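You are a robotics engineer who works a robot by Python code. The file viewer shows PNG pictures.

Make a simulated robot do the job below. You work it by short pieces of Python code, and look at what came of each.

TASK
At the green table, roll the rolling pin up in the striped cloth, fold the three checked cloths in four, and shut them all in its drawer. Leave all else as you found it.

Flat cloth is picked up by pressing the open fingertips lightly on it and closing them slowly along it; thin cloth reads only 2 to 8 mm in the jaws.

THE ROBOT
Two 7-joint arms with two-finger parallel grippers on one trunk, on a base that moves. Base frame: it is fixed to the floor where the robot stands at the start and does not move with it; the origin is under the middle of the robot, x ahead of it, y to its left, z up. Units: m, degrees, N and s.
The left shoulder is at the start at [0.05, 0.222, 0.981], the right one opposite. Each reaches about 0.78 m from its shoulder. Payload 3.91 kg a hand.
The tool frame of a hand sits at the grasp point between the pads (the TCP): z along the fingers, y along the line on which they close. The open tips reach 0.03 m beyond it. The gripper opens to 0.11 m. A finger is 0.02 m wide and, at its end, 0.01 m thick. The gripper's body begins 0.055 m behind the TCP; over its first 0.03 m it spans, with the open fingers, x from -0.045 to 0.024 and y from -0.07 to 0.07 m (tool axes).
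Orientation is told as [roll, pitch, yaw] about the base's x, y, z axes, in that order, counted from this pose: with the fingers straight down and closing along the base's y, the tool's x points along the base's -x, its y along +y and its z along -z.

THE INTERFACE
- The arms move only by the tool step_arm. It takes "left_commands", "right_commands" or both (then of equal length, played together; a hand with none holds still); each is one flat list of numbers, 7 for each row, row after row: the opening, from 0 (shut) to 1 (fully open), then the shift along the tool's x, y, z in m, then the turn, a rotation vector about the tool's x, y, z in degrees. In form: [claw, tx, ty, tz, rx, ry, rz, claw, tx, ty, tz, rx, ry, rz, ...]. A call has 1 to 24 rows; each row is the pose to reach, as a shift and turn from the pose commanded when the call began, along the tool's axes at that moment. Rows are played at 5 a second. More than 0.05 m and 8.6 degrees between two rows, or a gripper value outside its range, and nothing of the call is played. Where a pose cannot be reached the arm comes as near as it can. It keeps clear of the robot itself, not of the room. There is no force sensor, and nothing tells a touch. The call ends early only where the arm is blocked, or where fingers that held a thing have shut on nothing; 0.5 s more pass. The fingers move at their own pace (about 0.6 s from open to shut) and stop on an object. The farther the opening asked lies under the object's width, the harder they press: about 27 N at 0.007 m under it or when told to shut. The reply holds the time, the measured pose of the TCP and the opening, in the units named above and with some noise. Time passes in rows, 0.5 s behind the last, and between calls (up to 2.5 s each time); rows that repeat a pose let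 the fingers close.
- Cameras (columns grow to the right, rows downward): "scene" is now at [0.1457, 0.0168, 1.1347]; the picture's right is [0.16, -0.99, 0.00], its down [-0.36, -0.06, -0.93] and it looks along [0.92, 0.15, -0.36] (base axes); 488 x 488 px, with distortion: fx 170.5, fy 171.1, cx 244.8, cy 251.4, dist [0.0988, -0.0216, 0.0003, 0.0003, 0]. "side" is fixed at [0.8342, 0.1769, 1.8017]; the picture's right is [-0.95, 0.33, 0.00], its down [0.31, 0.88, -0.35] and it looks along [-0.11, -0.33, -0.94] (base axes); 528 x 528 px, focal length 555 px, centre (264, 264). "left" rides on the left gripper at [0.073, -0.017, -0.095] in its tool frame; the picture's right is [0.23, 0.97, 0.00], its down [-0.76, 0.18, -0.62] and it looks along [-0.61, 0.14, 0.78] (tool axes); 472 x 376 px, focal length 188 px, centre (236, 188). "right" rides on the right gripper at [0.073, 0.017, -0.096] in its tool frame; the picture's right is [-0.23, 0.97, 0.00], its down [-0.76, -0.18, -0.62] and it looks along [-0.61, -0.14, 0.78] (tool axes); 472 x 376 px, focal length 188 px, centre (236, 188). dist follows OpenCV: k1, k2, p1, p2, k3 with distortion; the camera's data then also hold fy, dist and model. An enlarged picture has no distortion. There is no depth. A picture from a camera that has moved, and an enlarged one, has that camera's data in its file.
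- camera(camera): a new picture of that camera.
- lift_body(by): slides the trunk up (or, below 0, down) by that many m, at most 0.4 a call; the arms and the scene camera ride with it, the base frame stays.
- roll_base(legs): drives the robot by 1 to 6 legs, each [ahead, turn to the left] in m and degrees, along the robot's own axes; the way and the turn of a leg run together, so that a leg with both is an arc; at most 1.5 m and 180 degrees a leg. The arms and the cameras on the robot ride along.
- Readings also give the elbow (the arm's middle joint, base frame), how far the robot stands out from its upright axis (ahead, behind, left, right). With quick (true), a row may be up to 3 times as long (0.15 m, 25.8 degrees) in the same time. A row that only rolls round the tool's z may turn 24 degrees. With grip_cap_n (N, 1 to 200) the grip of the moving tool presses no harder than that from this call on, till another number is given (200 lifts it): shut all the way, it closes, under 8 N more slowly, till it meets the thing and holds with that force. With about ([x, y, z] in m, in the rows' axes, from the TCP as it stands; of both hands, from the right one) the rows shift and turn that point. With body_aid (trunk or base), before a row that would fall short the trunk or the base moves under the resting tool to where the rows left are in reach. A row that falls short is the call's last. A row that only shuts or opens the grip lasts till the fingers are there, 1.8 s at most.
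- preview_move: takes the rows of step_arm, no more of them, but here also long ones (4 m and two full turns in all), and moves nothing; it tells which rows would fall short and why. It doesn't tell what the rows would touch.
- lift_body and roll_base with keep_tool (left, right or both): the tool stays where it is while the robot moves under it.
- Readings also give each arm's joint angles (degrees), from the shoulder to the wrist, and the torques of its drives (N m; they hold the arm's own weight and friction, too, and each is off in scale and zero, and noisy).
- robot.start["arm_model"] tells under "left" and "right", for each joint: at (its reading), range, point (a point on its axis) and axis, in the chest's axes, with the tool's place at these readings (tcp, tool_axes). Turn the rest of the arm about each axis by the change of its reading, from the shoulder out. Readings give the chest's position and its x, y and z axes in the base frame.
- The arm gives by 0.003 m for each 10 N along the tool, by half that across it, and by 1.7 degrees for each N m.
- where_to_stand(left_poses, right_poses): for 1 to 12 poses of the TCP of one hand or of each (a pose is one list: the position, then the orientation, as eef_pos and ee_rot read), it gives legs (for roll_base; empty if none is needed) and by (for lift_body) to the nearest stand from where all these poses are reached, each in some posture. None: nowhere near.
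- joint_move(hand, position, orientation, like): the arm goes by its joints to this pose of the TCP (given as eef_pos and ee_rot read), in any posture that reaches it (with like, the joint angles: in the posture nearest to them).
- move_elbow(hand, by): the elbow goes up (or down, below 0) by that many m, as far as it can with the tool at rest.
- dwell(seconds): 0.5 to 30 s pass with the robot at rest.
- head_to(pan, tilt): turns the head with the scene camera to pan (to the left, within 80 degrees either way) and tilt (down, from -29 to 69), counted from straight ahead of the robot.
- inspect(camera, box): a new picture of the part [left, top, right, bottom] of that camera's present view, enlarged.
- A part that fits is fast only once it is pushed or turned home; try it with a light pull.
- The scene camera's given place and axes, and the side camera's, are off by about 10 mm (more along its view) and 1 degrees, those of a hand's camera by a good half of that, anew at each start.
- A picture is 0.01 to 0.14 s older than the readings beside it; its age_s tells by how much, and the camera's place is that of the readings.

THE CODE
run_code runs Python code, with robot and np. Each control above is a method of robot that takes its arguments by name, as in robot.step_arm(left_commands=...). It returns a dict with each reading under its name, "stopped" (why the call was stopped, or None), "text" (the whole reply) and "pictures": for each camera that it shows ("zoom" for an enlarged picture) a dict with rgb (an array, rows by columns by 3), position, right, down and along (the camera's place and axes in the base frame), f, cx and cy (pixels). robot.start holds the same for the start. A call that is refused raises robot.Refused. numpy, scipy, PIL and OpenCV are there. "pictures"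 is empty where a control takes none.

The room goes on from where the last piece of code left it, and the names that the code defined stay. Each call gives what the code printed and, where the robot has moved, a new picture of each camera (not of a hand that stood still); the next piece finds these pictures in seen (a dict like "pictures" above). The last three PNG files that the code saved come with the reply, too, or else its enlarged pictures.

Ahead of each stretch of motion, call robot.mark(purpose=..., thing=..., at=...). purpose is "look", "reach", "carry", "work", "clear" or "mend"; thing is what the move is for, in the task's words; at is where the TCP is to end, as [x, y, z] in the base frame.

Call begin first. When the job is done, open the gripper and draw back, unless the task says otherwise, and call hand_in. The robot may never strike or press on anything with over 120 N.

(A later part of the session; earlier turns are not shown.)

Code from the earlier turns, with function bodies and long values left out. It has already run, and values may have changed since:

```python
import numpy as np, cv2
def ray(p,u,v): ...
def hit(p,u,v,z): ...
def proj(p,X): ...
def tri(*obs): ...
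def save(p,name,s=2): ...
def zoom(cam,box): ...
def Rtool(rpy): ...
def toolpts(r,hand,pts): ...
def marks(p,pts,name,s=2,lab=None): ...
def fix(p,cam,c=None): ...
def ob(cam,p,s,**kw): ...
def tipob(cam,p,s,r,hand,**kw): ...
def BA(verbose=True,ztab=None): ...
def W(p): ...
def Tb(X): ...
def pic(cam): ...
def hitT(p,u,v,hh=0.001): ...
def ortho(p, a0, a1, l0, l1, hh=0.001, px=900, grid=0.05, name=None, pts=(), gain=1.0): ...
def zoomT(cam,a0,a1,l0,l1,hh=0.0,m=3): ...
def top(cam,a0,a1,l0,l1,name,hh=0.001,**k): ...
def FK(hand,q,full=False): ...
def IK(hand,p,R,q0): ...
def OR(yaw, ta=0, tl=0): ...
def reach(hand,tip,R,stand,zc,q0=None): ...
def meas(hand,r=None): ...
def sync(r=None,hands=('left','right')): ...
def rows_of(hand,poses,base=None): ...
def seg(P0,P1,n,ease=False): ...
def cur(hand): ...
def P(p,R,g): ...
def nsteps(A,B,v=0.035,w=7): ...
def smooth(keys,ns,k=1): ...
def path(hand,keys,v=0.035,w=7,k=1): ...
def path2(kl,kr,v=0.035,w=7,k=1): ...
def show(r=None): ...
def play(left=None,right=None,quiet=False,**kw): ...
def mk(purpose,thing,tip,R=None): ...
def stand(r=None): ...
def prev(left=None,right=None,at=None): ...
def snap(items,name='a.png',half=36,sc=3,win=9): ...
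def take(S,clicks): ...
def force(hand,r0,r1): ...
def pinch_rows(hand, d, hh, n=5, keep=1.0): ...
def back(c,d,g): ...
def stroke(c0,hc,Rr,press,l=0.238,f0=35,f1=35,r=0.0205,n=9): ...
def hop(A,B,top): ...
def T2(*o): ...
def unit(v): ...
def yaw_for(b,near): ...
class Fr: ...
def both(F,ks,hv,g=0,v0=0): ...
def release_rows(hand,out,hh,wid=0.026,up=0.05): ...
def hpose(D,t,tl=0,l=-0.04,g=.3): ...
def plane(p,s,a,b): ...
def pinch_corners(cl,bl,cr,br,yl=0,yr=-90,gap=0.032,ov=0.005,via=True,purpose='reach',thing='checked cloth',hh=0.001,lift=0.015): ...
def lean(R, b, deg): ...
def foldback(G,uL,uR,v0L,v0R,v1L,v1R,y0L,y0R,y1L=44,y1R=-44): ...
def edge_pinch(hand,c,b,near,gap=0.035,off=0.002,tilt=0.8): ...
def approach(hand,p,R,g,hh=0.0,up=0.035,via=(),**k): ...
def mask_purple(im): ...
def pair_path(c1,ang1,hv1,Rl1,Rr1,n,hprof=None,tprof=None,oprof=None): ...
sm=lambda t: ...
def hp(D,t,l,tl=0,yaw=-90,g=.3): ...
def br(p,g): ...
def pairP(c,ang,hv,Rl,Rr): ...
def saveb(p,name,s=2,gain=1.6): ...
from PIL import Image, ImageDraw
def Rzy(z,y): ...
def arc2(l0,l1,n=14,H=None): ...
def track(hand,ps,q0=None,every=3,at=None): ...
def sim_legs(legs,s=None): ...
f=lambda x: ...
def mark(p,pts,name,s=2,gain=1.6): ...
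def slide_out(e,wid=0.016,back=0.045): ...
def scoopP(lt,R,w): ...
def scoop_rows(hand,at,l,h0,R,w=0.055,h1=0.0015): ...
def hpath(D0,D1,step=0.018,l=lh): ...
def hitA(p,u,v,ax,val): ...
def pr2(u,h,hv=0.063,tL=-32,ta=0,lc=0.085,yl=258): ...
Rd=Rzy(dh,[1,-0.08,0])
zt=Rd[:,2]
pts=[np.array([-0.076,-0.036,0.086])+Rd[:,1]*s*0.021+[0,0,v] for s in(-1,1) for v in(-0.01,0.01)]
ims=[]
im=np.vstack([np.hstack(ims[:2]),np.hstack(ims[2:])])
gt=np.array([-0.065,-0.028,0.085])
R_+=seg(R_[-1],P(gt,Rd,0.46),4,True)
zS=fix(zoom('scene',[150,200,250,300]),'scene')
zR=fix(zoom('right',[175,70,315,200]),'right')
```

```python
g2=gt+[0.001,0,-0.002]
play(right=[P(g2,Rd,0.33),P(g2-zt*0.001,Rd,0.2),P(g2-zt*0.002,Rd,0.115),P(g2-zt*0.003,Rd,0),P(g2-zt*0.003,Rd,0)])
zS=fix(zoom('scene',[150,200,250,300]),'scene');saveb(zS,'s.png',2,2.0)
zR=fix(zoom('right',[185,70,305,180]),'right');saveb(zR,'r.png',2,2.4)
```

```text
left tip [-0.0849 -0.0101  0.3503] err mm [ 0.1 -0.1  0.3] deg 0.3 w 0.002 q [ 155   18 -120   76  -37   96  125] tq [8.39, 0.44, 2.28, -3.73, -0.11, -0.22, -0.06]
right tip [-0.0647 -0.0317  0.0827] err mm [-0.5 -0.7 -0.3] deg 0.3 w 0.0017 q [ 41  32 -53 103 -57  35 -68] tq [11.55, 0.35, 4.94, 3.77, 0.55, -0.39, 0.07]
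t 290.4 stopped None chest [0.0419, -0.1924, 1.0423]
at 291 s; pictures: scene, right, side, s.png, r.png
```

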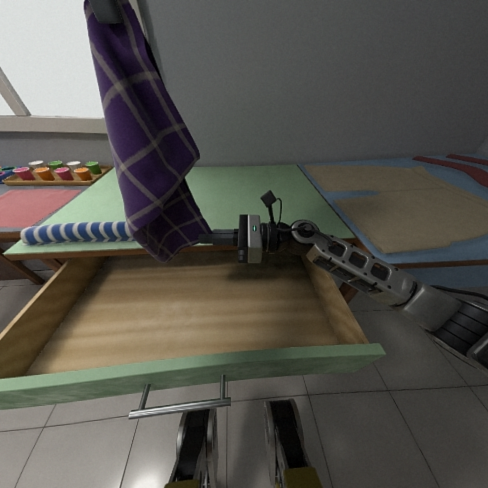

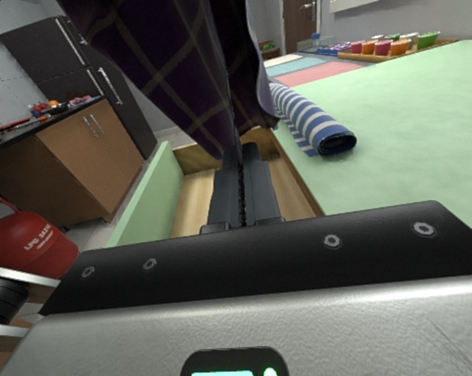

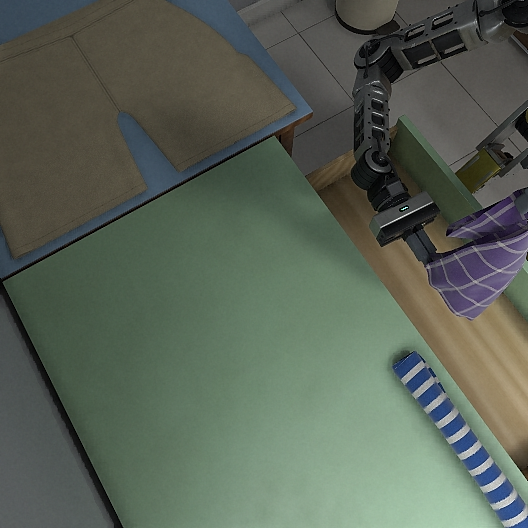

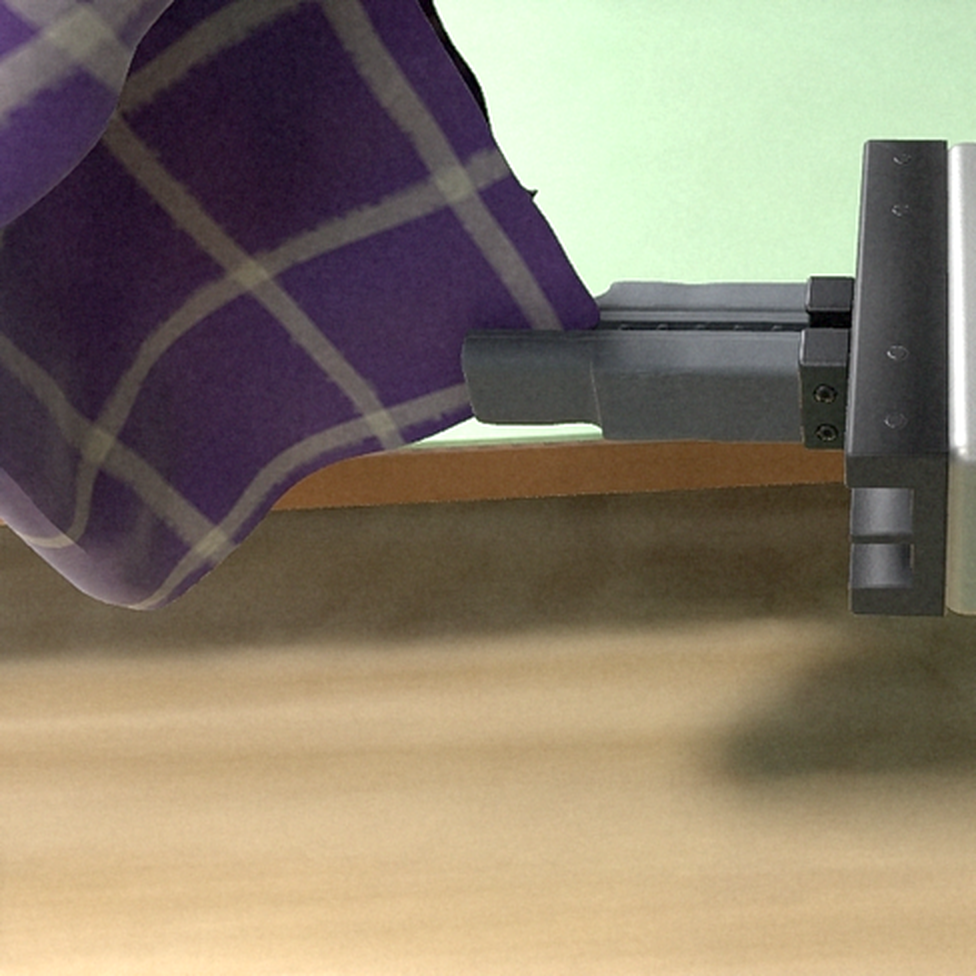

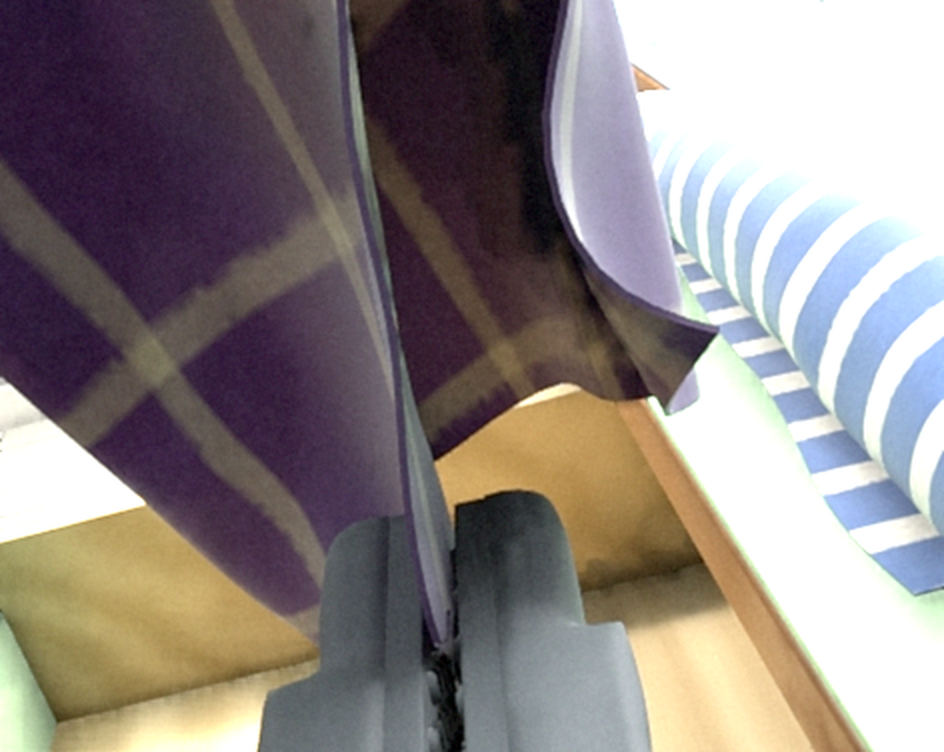

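```python
def pairkey(c,phi,d):
    v=np.array([0,np.cos(np.radians(phi)),np.sin(np.radians(phi))])*d/2;return np.array(c)+v,np.array(c)-v
kl=[];kr=[]
for c,phi,d,Rl_,Rr_ in[((-0.075,-0.02,0.225),55,0.26,OR(205,8,0),OR(-92,0,65)),((-0.078,-0.03,0.25),10,0.255,OR(140,5,-12),OR(-90,5,35)),((-0.08,-0.035,0.27),-35,0.255,OR(105,5,-40),OR(-90,10,12)),((-0.08,-0.04,0.275),-80,0.258,OR(92,8,-70),OR(-90,12,0))]:
    a_,b_=pairkey(c,phi,d);kl.append(P(a_,Rl_,0));kr.append(P(b_,Rr_,0))
L,R_=path2(kl,kr);print(len(L),max(np.linalg.norm(a[0]-b[0]) for a,b in zip(L,R_)))
h=len(L)//2;t=prev(left=L[:h],right=R_[:h]);track('left',L,every=6);track('right',R_,every=6)
```

```text
30 0.26349251423461145
every row is in reach
0 [ 154.   19. -120.   77.  -38.   96.  119.] 0.0 elbow [-0.311  0.204  0.478] wrist [-0.12   0.005  0.565]
6 [ 149.   27. -114.   80.  -47.  101.   79.] 0.0 elbow [-0.297  0.242  0.454] wrist [-0.107  0.048  0.552]
12 [ 143.   39. -108.   89.  -52.   98.   42.] 0.0 elbow [-0.294  0.295  0.415] wrist [-0.108  0.1    0.518]
18 [ 135.   50. -102.   95.  -53.   94.    4.] 0.0 elbow [-0.294  0.338  0.365] wrist [-0.101  0.152  0.472]
24 [118.  65. -98. 106. -47.  73. -33.] 0.0 elbow [-0.314  0.383  0.29 ] wrist [-0.098  0.207  0.365]
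29 [ 92.  68. -92. 115. -30.  39. -71.] 0.0 elbow [-0.311  0.389  0.227] wrist [-0.104  0.188  0.222]
0 [ 44.  34. -55. 104. -58.  35. -64.] 0.0 elbow [-0.262 -0.478  0.05 ] wrist [-0.081 -0.258  0.099]
6 [ 63.  44. -61. 109. -65.  48. -42.] 0.0 elbow [-0.242 -0.517  0.13 ] wrist [-0.076 -0.291  0.196]
12 [ 83.  45. -63. 109. -68.  66. -27.] 0.0 elbow [-0.225 -0.521  0.204] wrist [-0.085 -0.294  0.314]
18 [102.  38. -65. 100. -67.  88. -20.] 0.0 elbow [-0.208 -0.492  0.283] wrist [-0.099 -0.269  0.43 ]
24 [122.  18. -70.  76. -68. 109. -21.] 0.0 elbow [-0.207 -0.398  0.385] wrist [-0.118 -0.182  0.554]
29 [143. -10. -97.  36. -53. 114. -39.] 0.0 elbow [-0.271 -0.252  0.455] wrist [-0.126 -0.062  0.617]
at 291 s; pictures: scene, side
```

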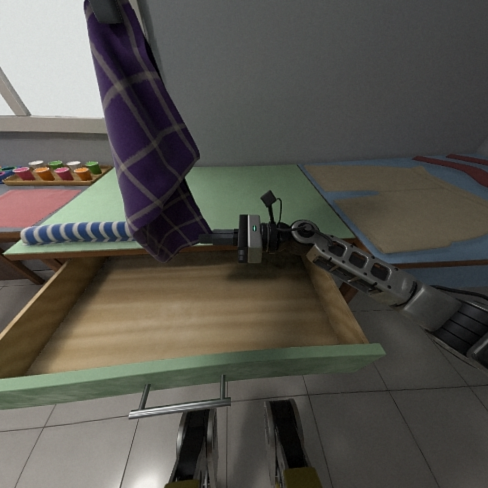

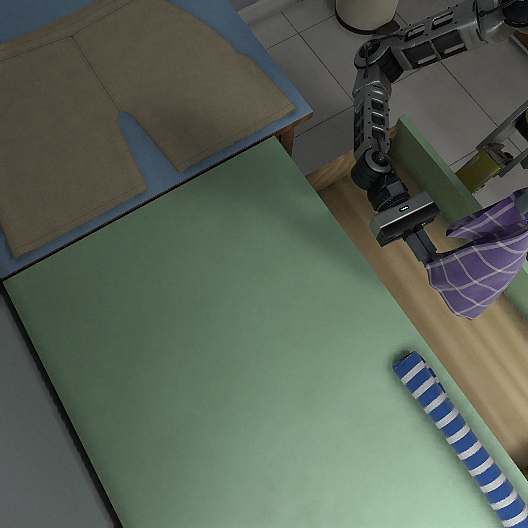

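```python
kl=[];kr=[]
for c,phi,d,Rl_,Rr_ in[((-0.075,-0.025,0.22),55,0.26,OR(205,8,0),OR(-92,0,65)),((-0.08,-0.05,0.235),10,0.255,OR(140,5,-12),OR(-90,5,35)),((-0.087,-0.075,0.245),-35,0.255,OR(105,5,-40),OR(-90,12,14)),((-0.09,-0.09,0.25),-80,0.258,OR(92,8,-70),OR(-90,12,3))]:
    a_,b_=pairkey(c,phi,d);kl.append(P(a_,Rl_,0));kr.append(P(b_,Rr_,0))
L,R_=path2(kl,kr)
mk('mend','purple checked cloth',R_[-1][0],R_[-1][1]);play(left=L,right=R_)
zS=fix(zoom('scene',[130,0,330,330]),'scene');saveb(zS,'s.png',2,1.9)
zL=fix(zoom('left',[150,20,330,200]),'left');saveb(zL,'l.png',2,1.6)
```

```text
left tip [-0.0901 -0.0682  0.1243] err mm [-0.1 -0.6  1.4] deg 0.2 w 0.002 q [ 85  61 -89 119 -41  30 -62] tq [7.87, 0.1, 4.65, 0.19, 0.14, -0.13, -0.13]
right tip [-0.0903 -0.1128  0.3761] err mm [-0.3 -0.4 -0.9] deg 0.4 w 0.0017 q [141   8 -91  63 -55 108 -29] tq [12.24, 2.11, 3.63, -4.13, -0.16, -0.24, 0.07]
t 297.6 stopped None chest [0.0419, -0.1927, 1.0414]
at 298 s; pictures: scene, right, left, side, s.png, l.png
```

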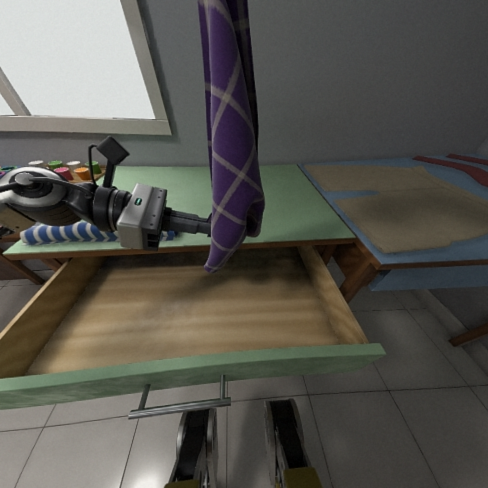

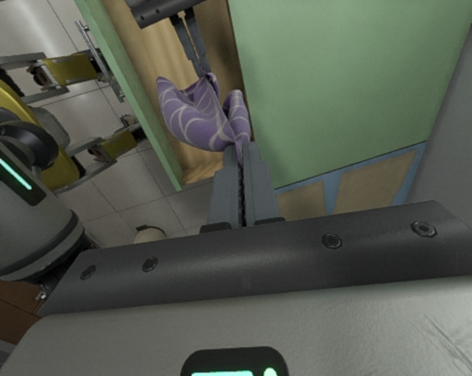

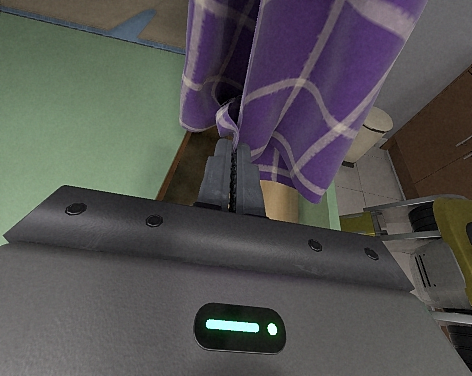

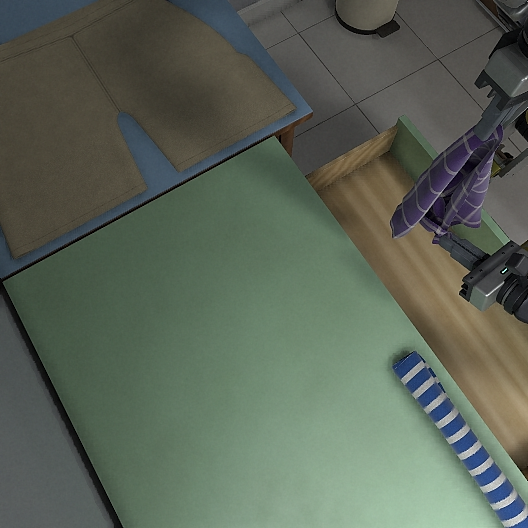

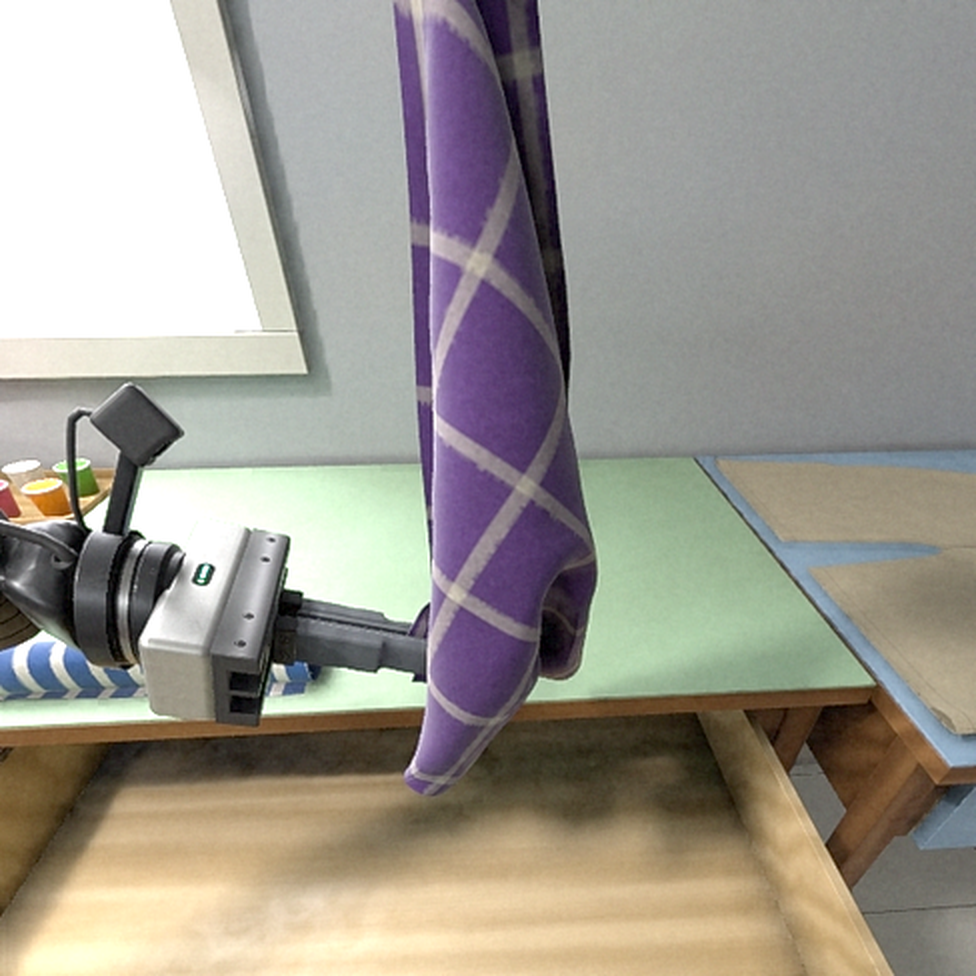

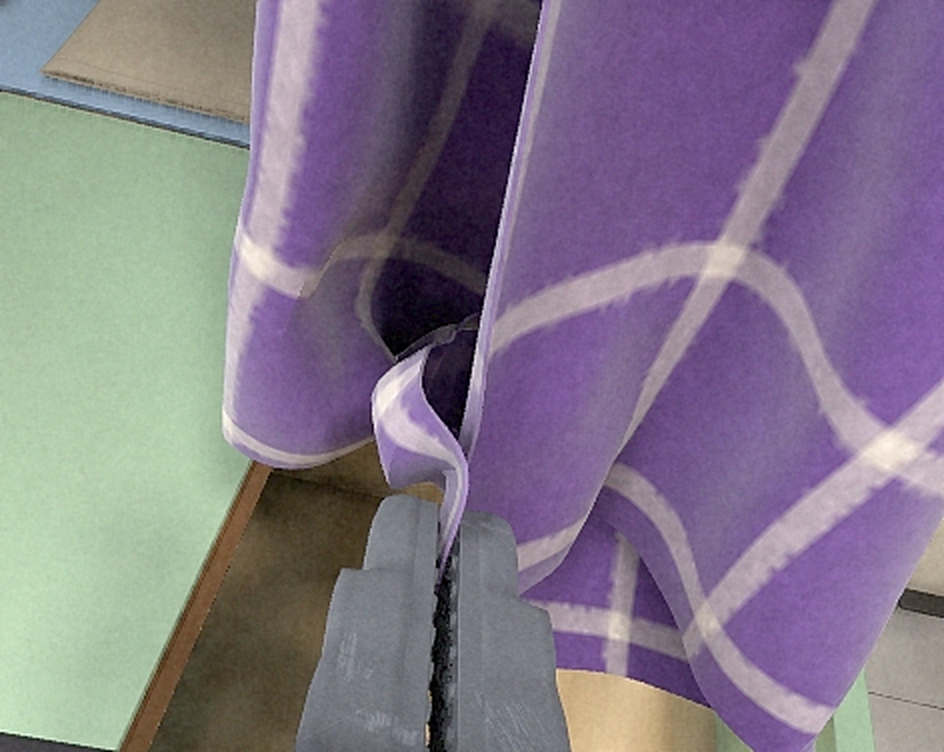

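```python
p,R,g=cur('left')
play(left=[P(p,R,0.2),P(p,R,0.34),P(p,R,0.34)])
```

```text
left tip [-0.0905 -0.0666  0.1233] err mm [-0.5  1.   0.3] deg 0.2 w 0.0371 q [ 85  61 -90 119 -41  30 -62] tq [9.49, 0.79, 5.41, 0.24, 0.33, -0.68, -0.08]
right tip [-0.0901 -0.1129  0.3769] err mm [-0.1 -0.5 -0.1] deg 0.4 w 0.0017 q [141   8 -91  63 -55 108 -29] tq [10.72, 1.82, 3.2, -3.37, -0.09, -0.16, 0.08]
t 300.1 stopped None chest [0.0419, -0.1924, 1.0416]
at 300 s; pictures: scene, left, side
```

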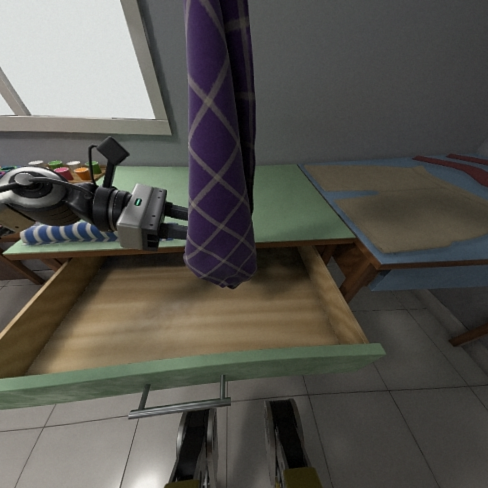

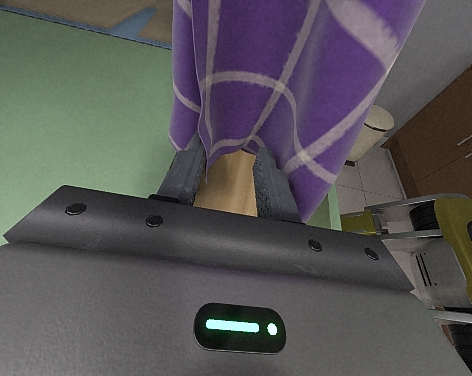

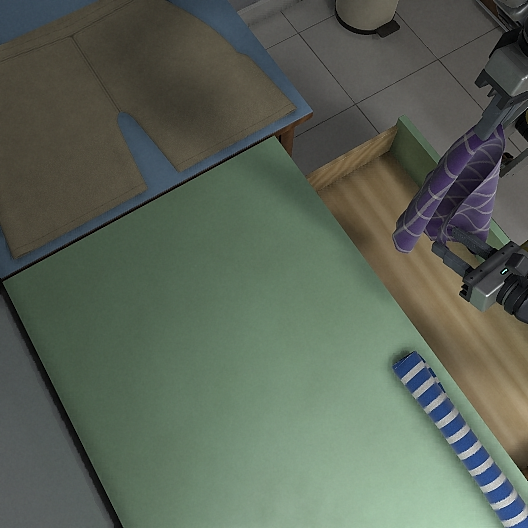

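```python
zS=fix(zoom('scene',[150,150,310,320]),'scene');saveb(zS,'s.png',2,1.9)
zL=fix(zoom('left',[150,20,330,200]),'left');saveb(zL,'l.png',2,1.6)
zD=fix(zoom('side',[380,140,510,280]),'side');saveb(zD,'d.png')
```

```text
at 303 s; pictures: s.png, l.png, d.png
```

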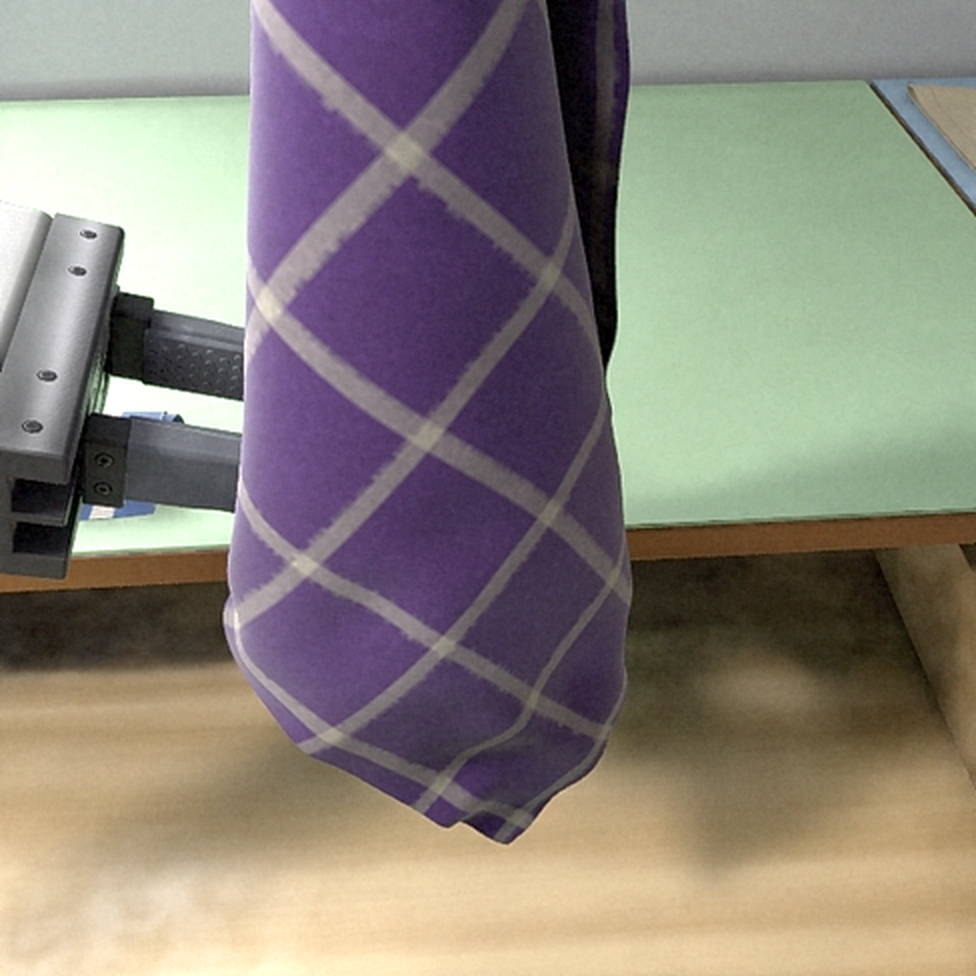

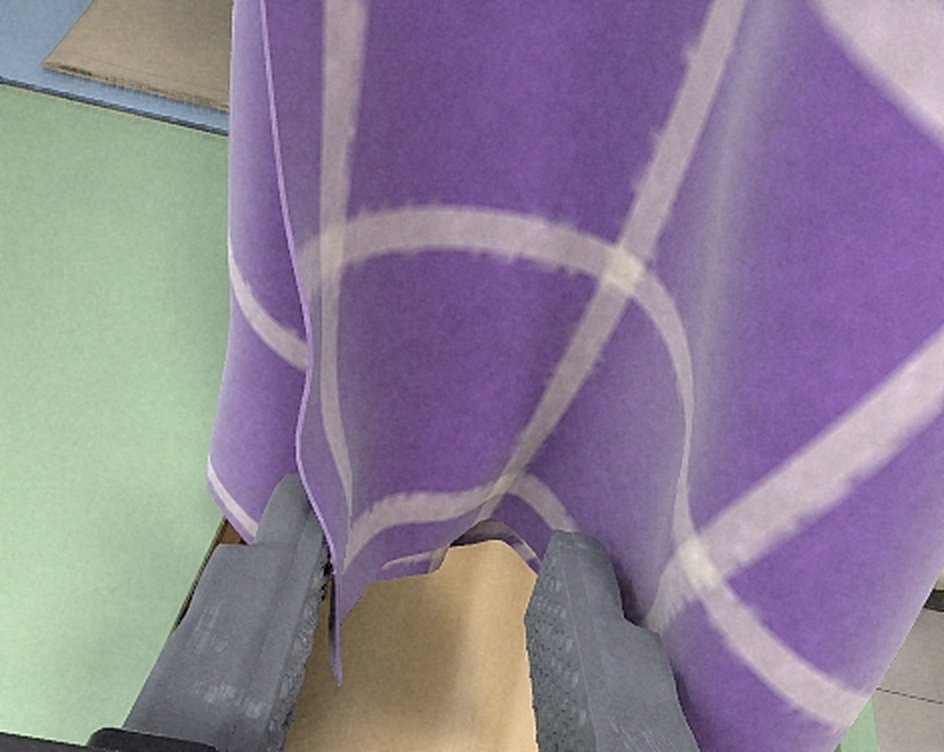

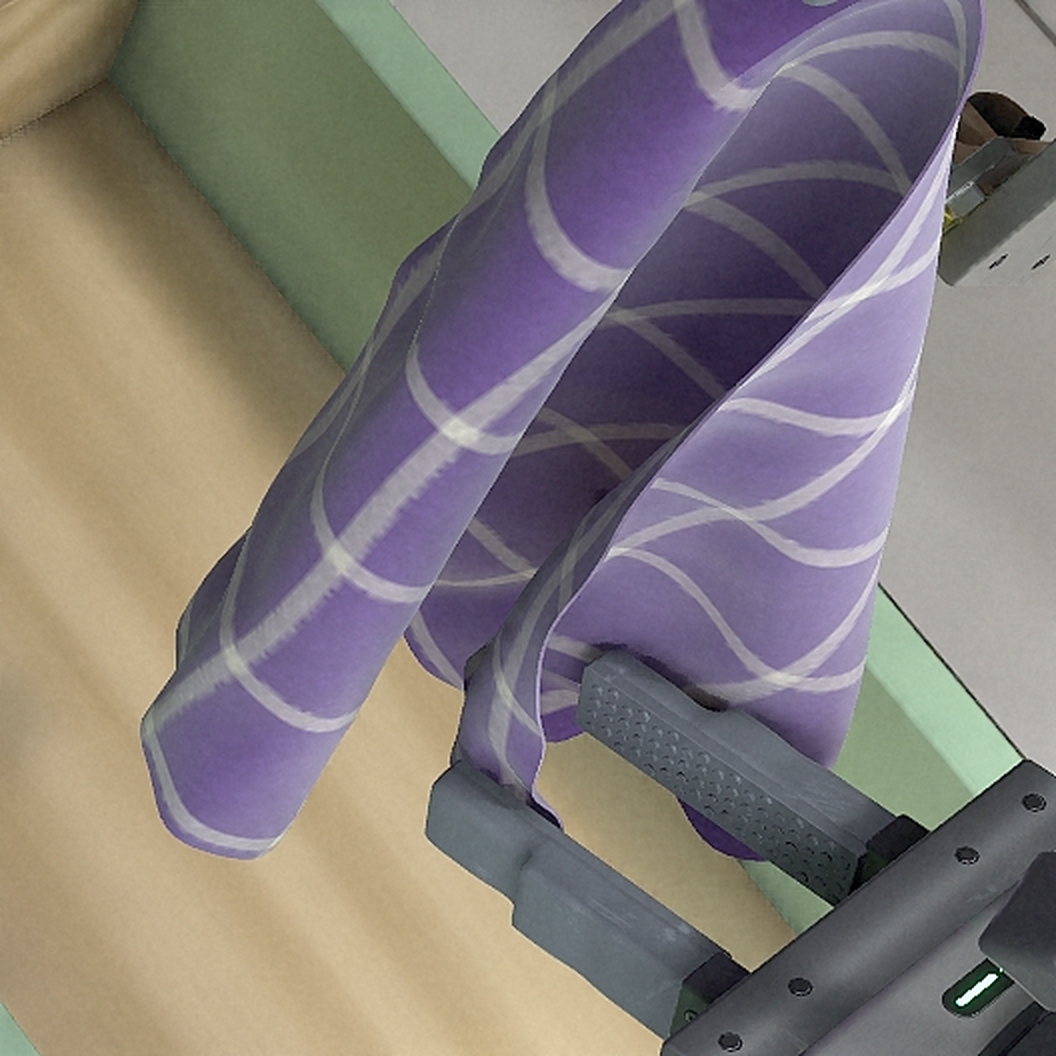

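```python
p,R,g=cur('left');y=R[:,1]*np.sign(R[0,1])
q=p-R[:,2]*0.002+[0,0,-0.001]
play(left=[P(q+y*0.005,R,0.22),P(q+y*0.009,R,0.115),P(q+y*0.012,R,0),P(q+y*0.012,R,0)])
zL=fix(zoom('left',[180,70,300,190]),'left');saveb(zL,'l.png',2,1.6)
zD=fix(zoom('side',[410,200,480,270]),'side');saveb(zD,'d.png')
print(np.linalg.norm(cur('left')[0]-cur('right')[0]))
```

```text
left tip [-0.0789 -0.0639  0.1235] err mm [-0.6  0.7 -0. ] deg 0.2 w 0.0017 q [ 84  60 -88 116 -40  32 -64] tq [8.94, 1.12, 5.84, 0.14, 0.44, -0.61, -0.11]
right tip [-0.0902 -0.1128  0.3769] err mm [-0.2 -0.4 -0.1] deg 0.4 w 0.0017 q [141   8 -91  63 -55 108 -29] tq [11.07, 2.05, 3.31, -3.46, -0.08, -0.16, 0.07]
t 306.3 stopped None chest [0.0419, -0.1924, 1.0416]
0.2582373443407007
at 307 s; pictures: scene, left, side, l.png, d.png
```

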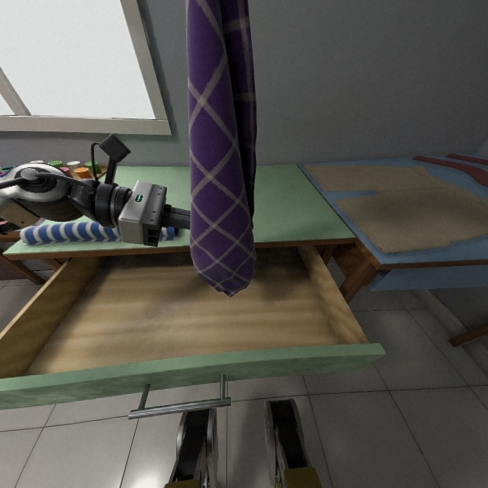

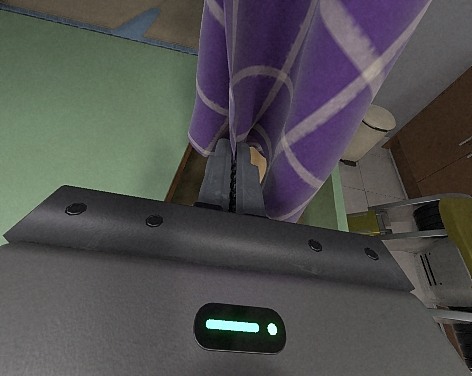

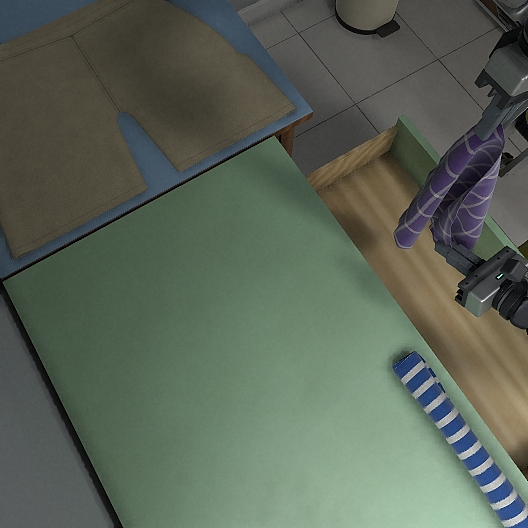

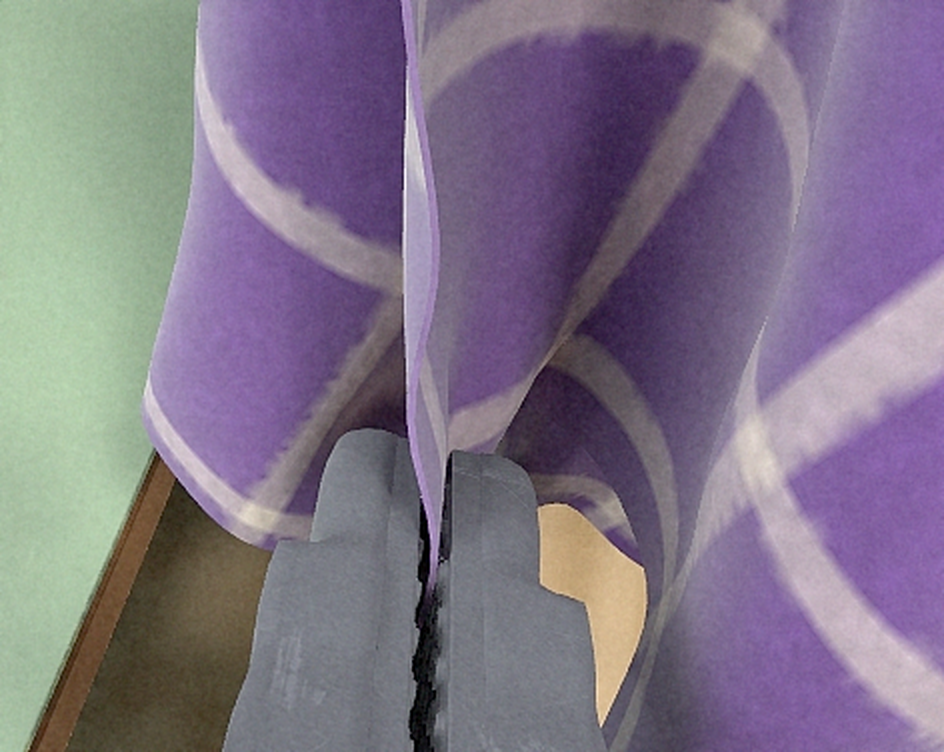

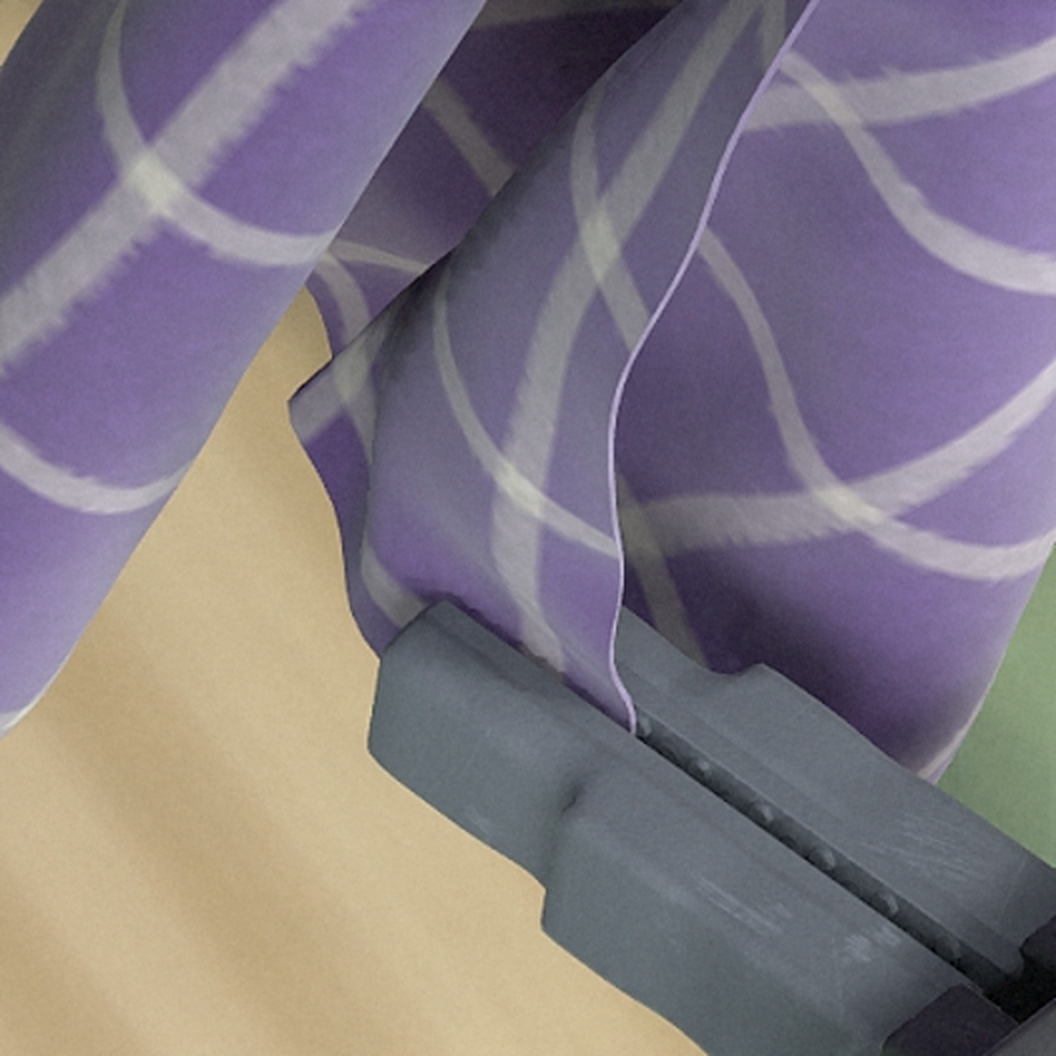

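```python
kl=[];kr=[]
for c,phi,d,Rl_,Rr_ in[((-0.085,-0.105,0.27),-42,0.26,OR(90,10,-38),OR(-90,12,2)),((-0.08,-0.122,0.31),0,0.28,OR(85,15,0),OR(-85,15,0))]:
    a_,b_=pairkey(c,phi,d);kl.append(P(a_,Rl_,0));kr.append(P(b_,Rr_,0))
L,R_=path2(kl,kr);t=prev(left=L,right=R_)
if 'every row' in t:
    mk('carry','purple checked cloth',L[-1][0],L[-1][1]);play(left=L,right=R_)
    r=robot.roll_base(legs=[[0.03,0]]);sync(r);print(r['stopped'],stand());show()
zS=fix(zoom('scene',[130,100,390,330]),'scene');saveb(zS,'s.png',2,1.6)
zD=fix(zoom('side',[310,80,528,370]),'side');saveb(zD,'d.png')
```

```text
every row is in reach
left tip [-0.0805  0.0183  0.3105] err mm [-0.5  0.3  0.5] deg 0.2 w 0.0017 q [140  30 -98  90 -60 100 -34] tq [9.54, -1.91, 4.23, -2.87, -0.17, -0.28, -0.04]
right tip [-0.0806 -0.2624  0.3098] err mm [-0.6 -0.4 -0.2] deg 0.5 w 0.0017 q [139  37 -97  92 -62 102 -38] tq [10.38, -1.93, 4.27, -3.79, -0.11, -0.04, 0.07]
t 310.5 stopped None chest [0.0419, -0.1922, 1.0418]
None (np.float64(-0.46545090873292777), np.float64(-0.09977751029010375), np.float64(-0.3061741055597602), 1.0418)
left tip [-0.0505  0.0177  0.3103] err mm [0. 0. 0.] deg 0.0 w 0.0017 q [140  30 -98  90 -60 100 -34] tq [8.8, -1.07, 3.82, -3.08, -0.19, -0.19, -0.12]
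right tip [-0.051  -0.2627  0.3094] err mm [0. 0. 0.] deg 0.0 w 0.0017 q [139  37 -97  92 -62 102 -38] tq [10.68, -1.65, 4.38, -3.32, -0.1, -0.11, 0.03]
t 311.6 stopped None chest [0.0711, -0.1859, 1.0418]
at 313 s; pictures: scene, right, left, side, s.png, d.png
```

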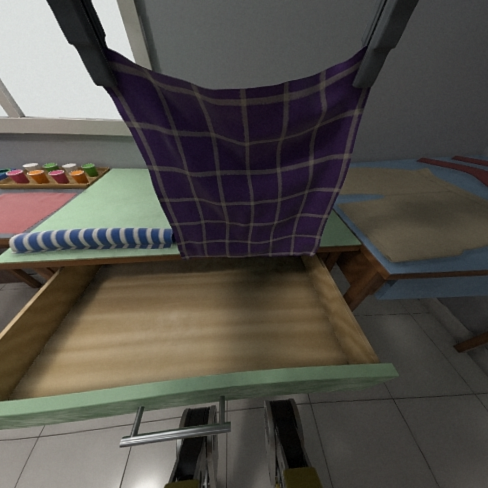

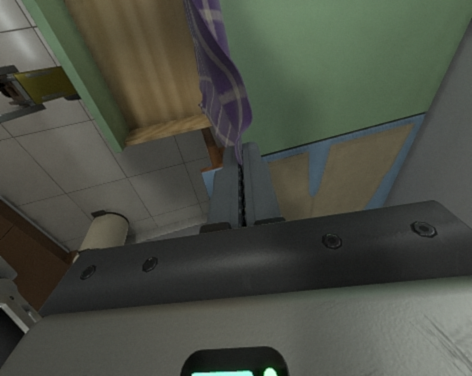

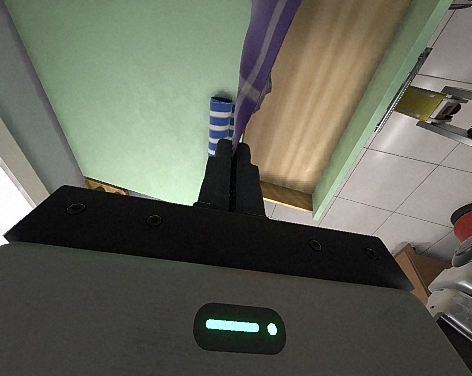

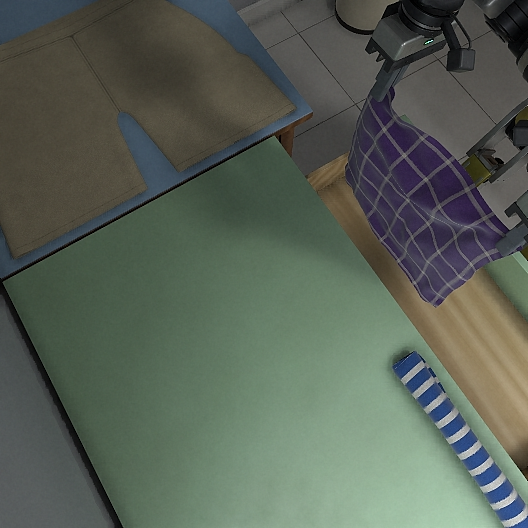

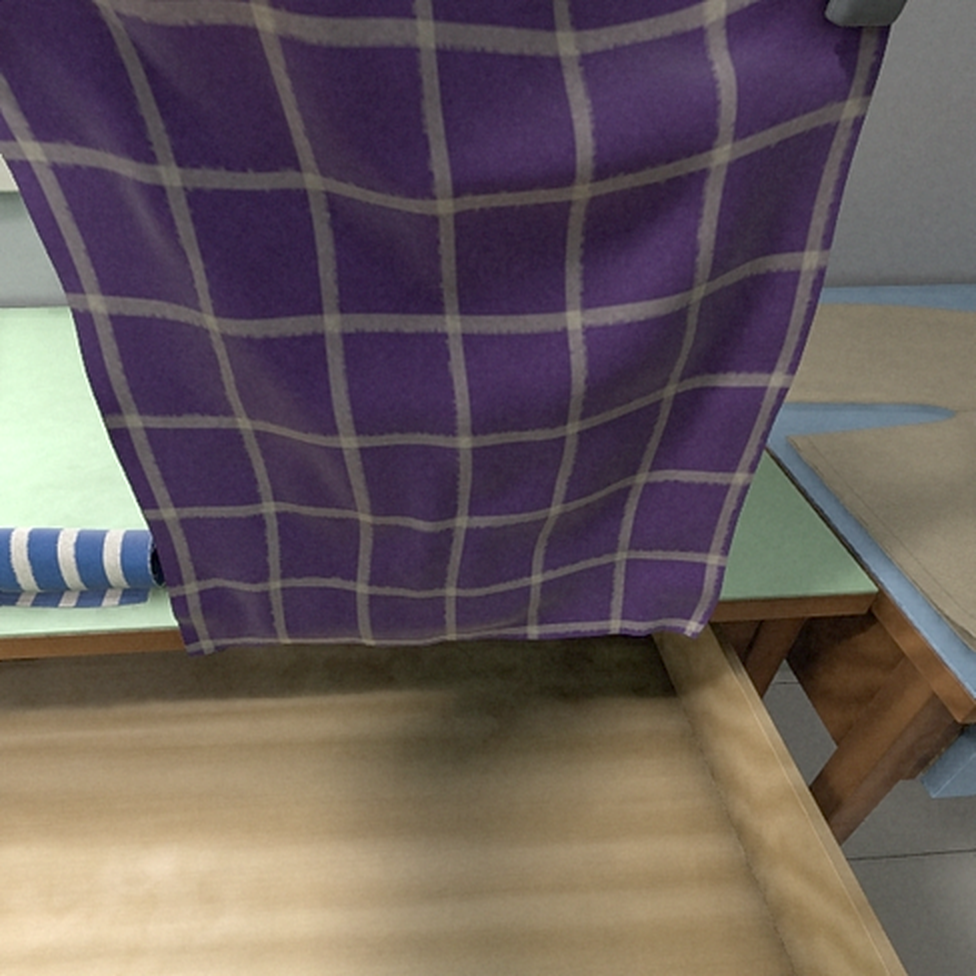

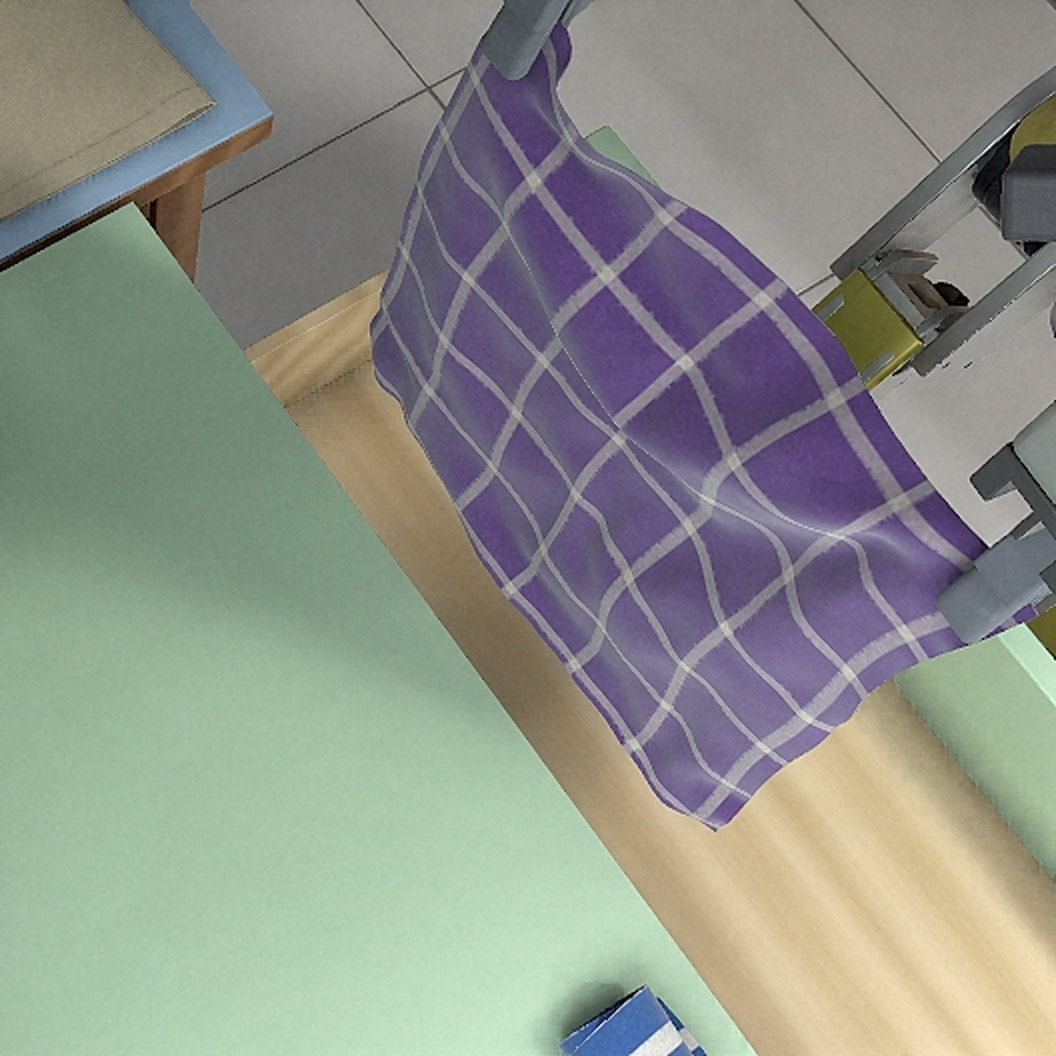

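```python
print(T2((zS,2,190,655),(zD,2,718,829)),T2((zS,2,450,638),(zD,2,510,592)))
F=Fr((0,-0.124),0)
ks=[(-0.04,0.275,85,15,0.143),(-0.025,0.252,85,15,0.144),(0.01,0.24,85,16,0.144),(0.07,0.20,84,19,0.144),(0.145,0.14,82,25,0.144),(0.175,0.118,82,29,0.144),(0.205,0.10,82,32,0.144)]
L,R_=path2([F.P(u,hv,h,y,0,t) for u,h,y,t,hv in ks],[F.P(u,-hv,h,-y,0,t) for u,h,y,t,hv in ks],v=0.022)
t=prev(left=L,right=R_)
if 'every row' in t:
    mk('work','purple checked cloth',L[-1][0],L[-1][1]);play(left=L,right=R_)
zS=fix(zoom('scene',[160,160,330,290]),'scene');zD=fix(zoom('side',[260,140,460,400]),'side')
saveb(zS,'s.png');saveb(zD,'d.png')
```

```text
(array([-0.0468,  0.017 ,  0.02  ]), [0.0009, 0.0009]) (array([-0.0364, -0.1415,  0.0124]), [0.0006, 0.0006])
every row is in reach
left tip [0.2044 0.0195 0.0995] err mm [-0.6 -0.5 -0.5] deg 0.2 w 0.0017 q [ 108   19 -110   65  -92   62  -49] tq [15.26, 0.63, 4.64, -1.76, -0.39, -0.63, -0.03]
right tip [ 0.2049 -0.2678  0.0997] err mm [-0.1  0.2 -0.3] deg 0.2 w 0.0017 q [ 108   25 -110   67  -93   61  -53] tq [17.07, 0.02, 5.23, -1.88, -0.34, -0.42, 0.11]
t 318.7 stopped None chest [0.0709, -0.1858, 1.0422]
at 319 s; pictures: scene, right, left, side, s.png, d.png
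```

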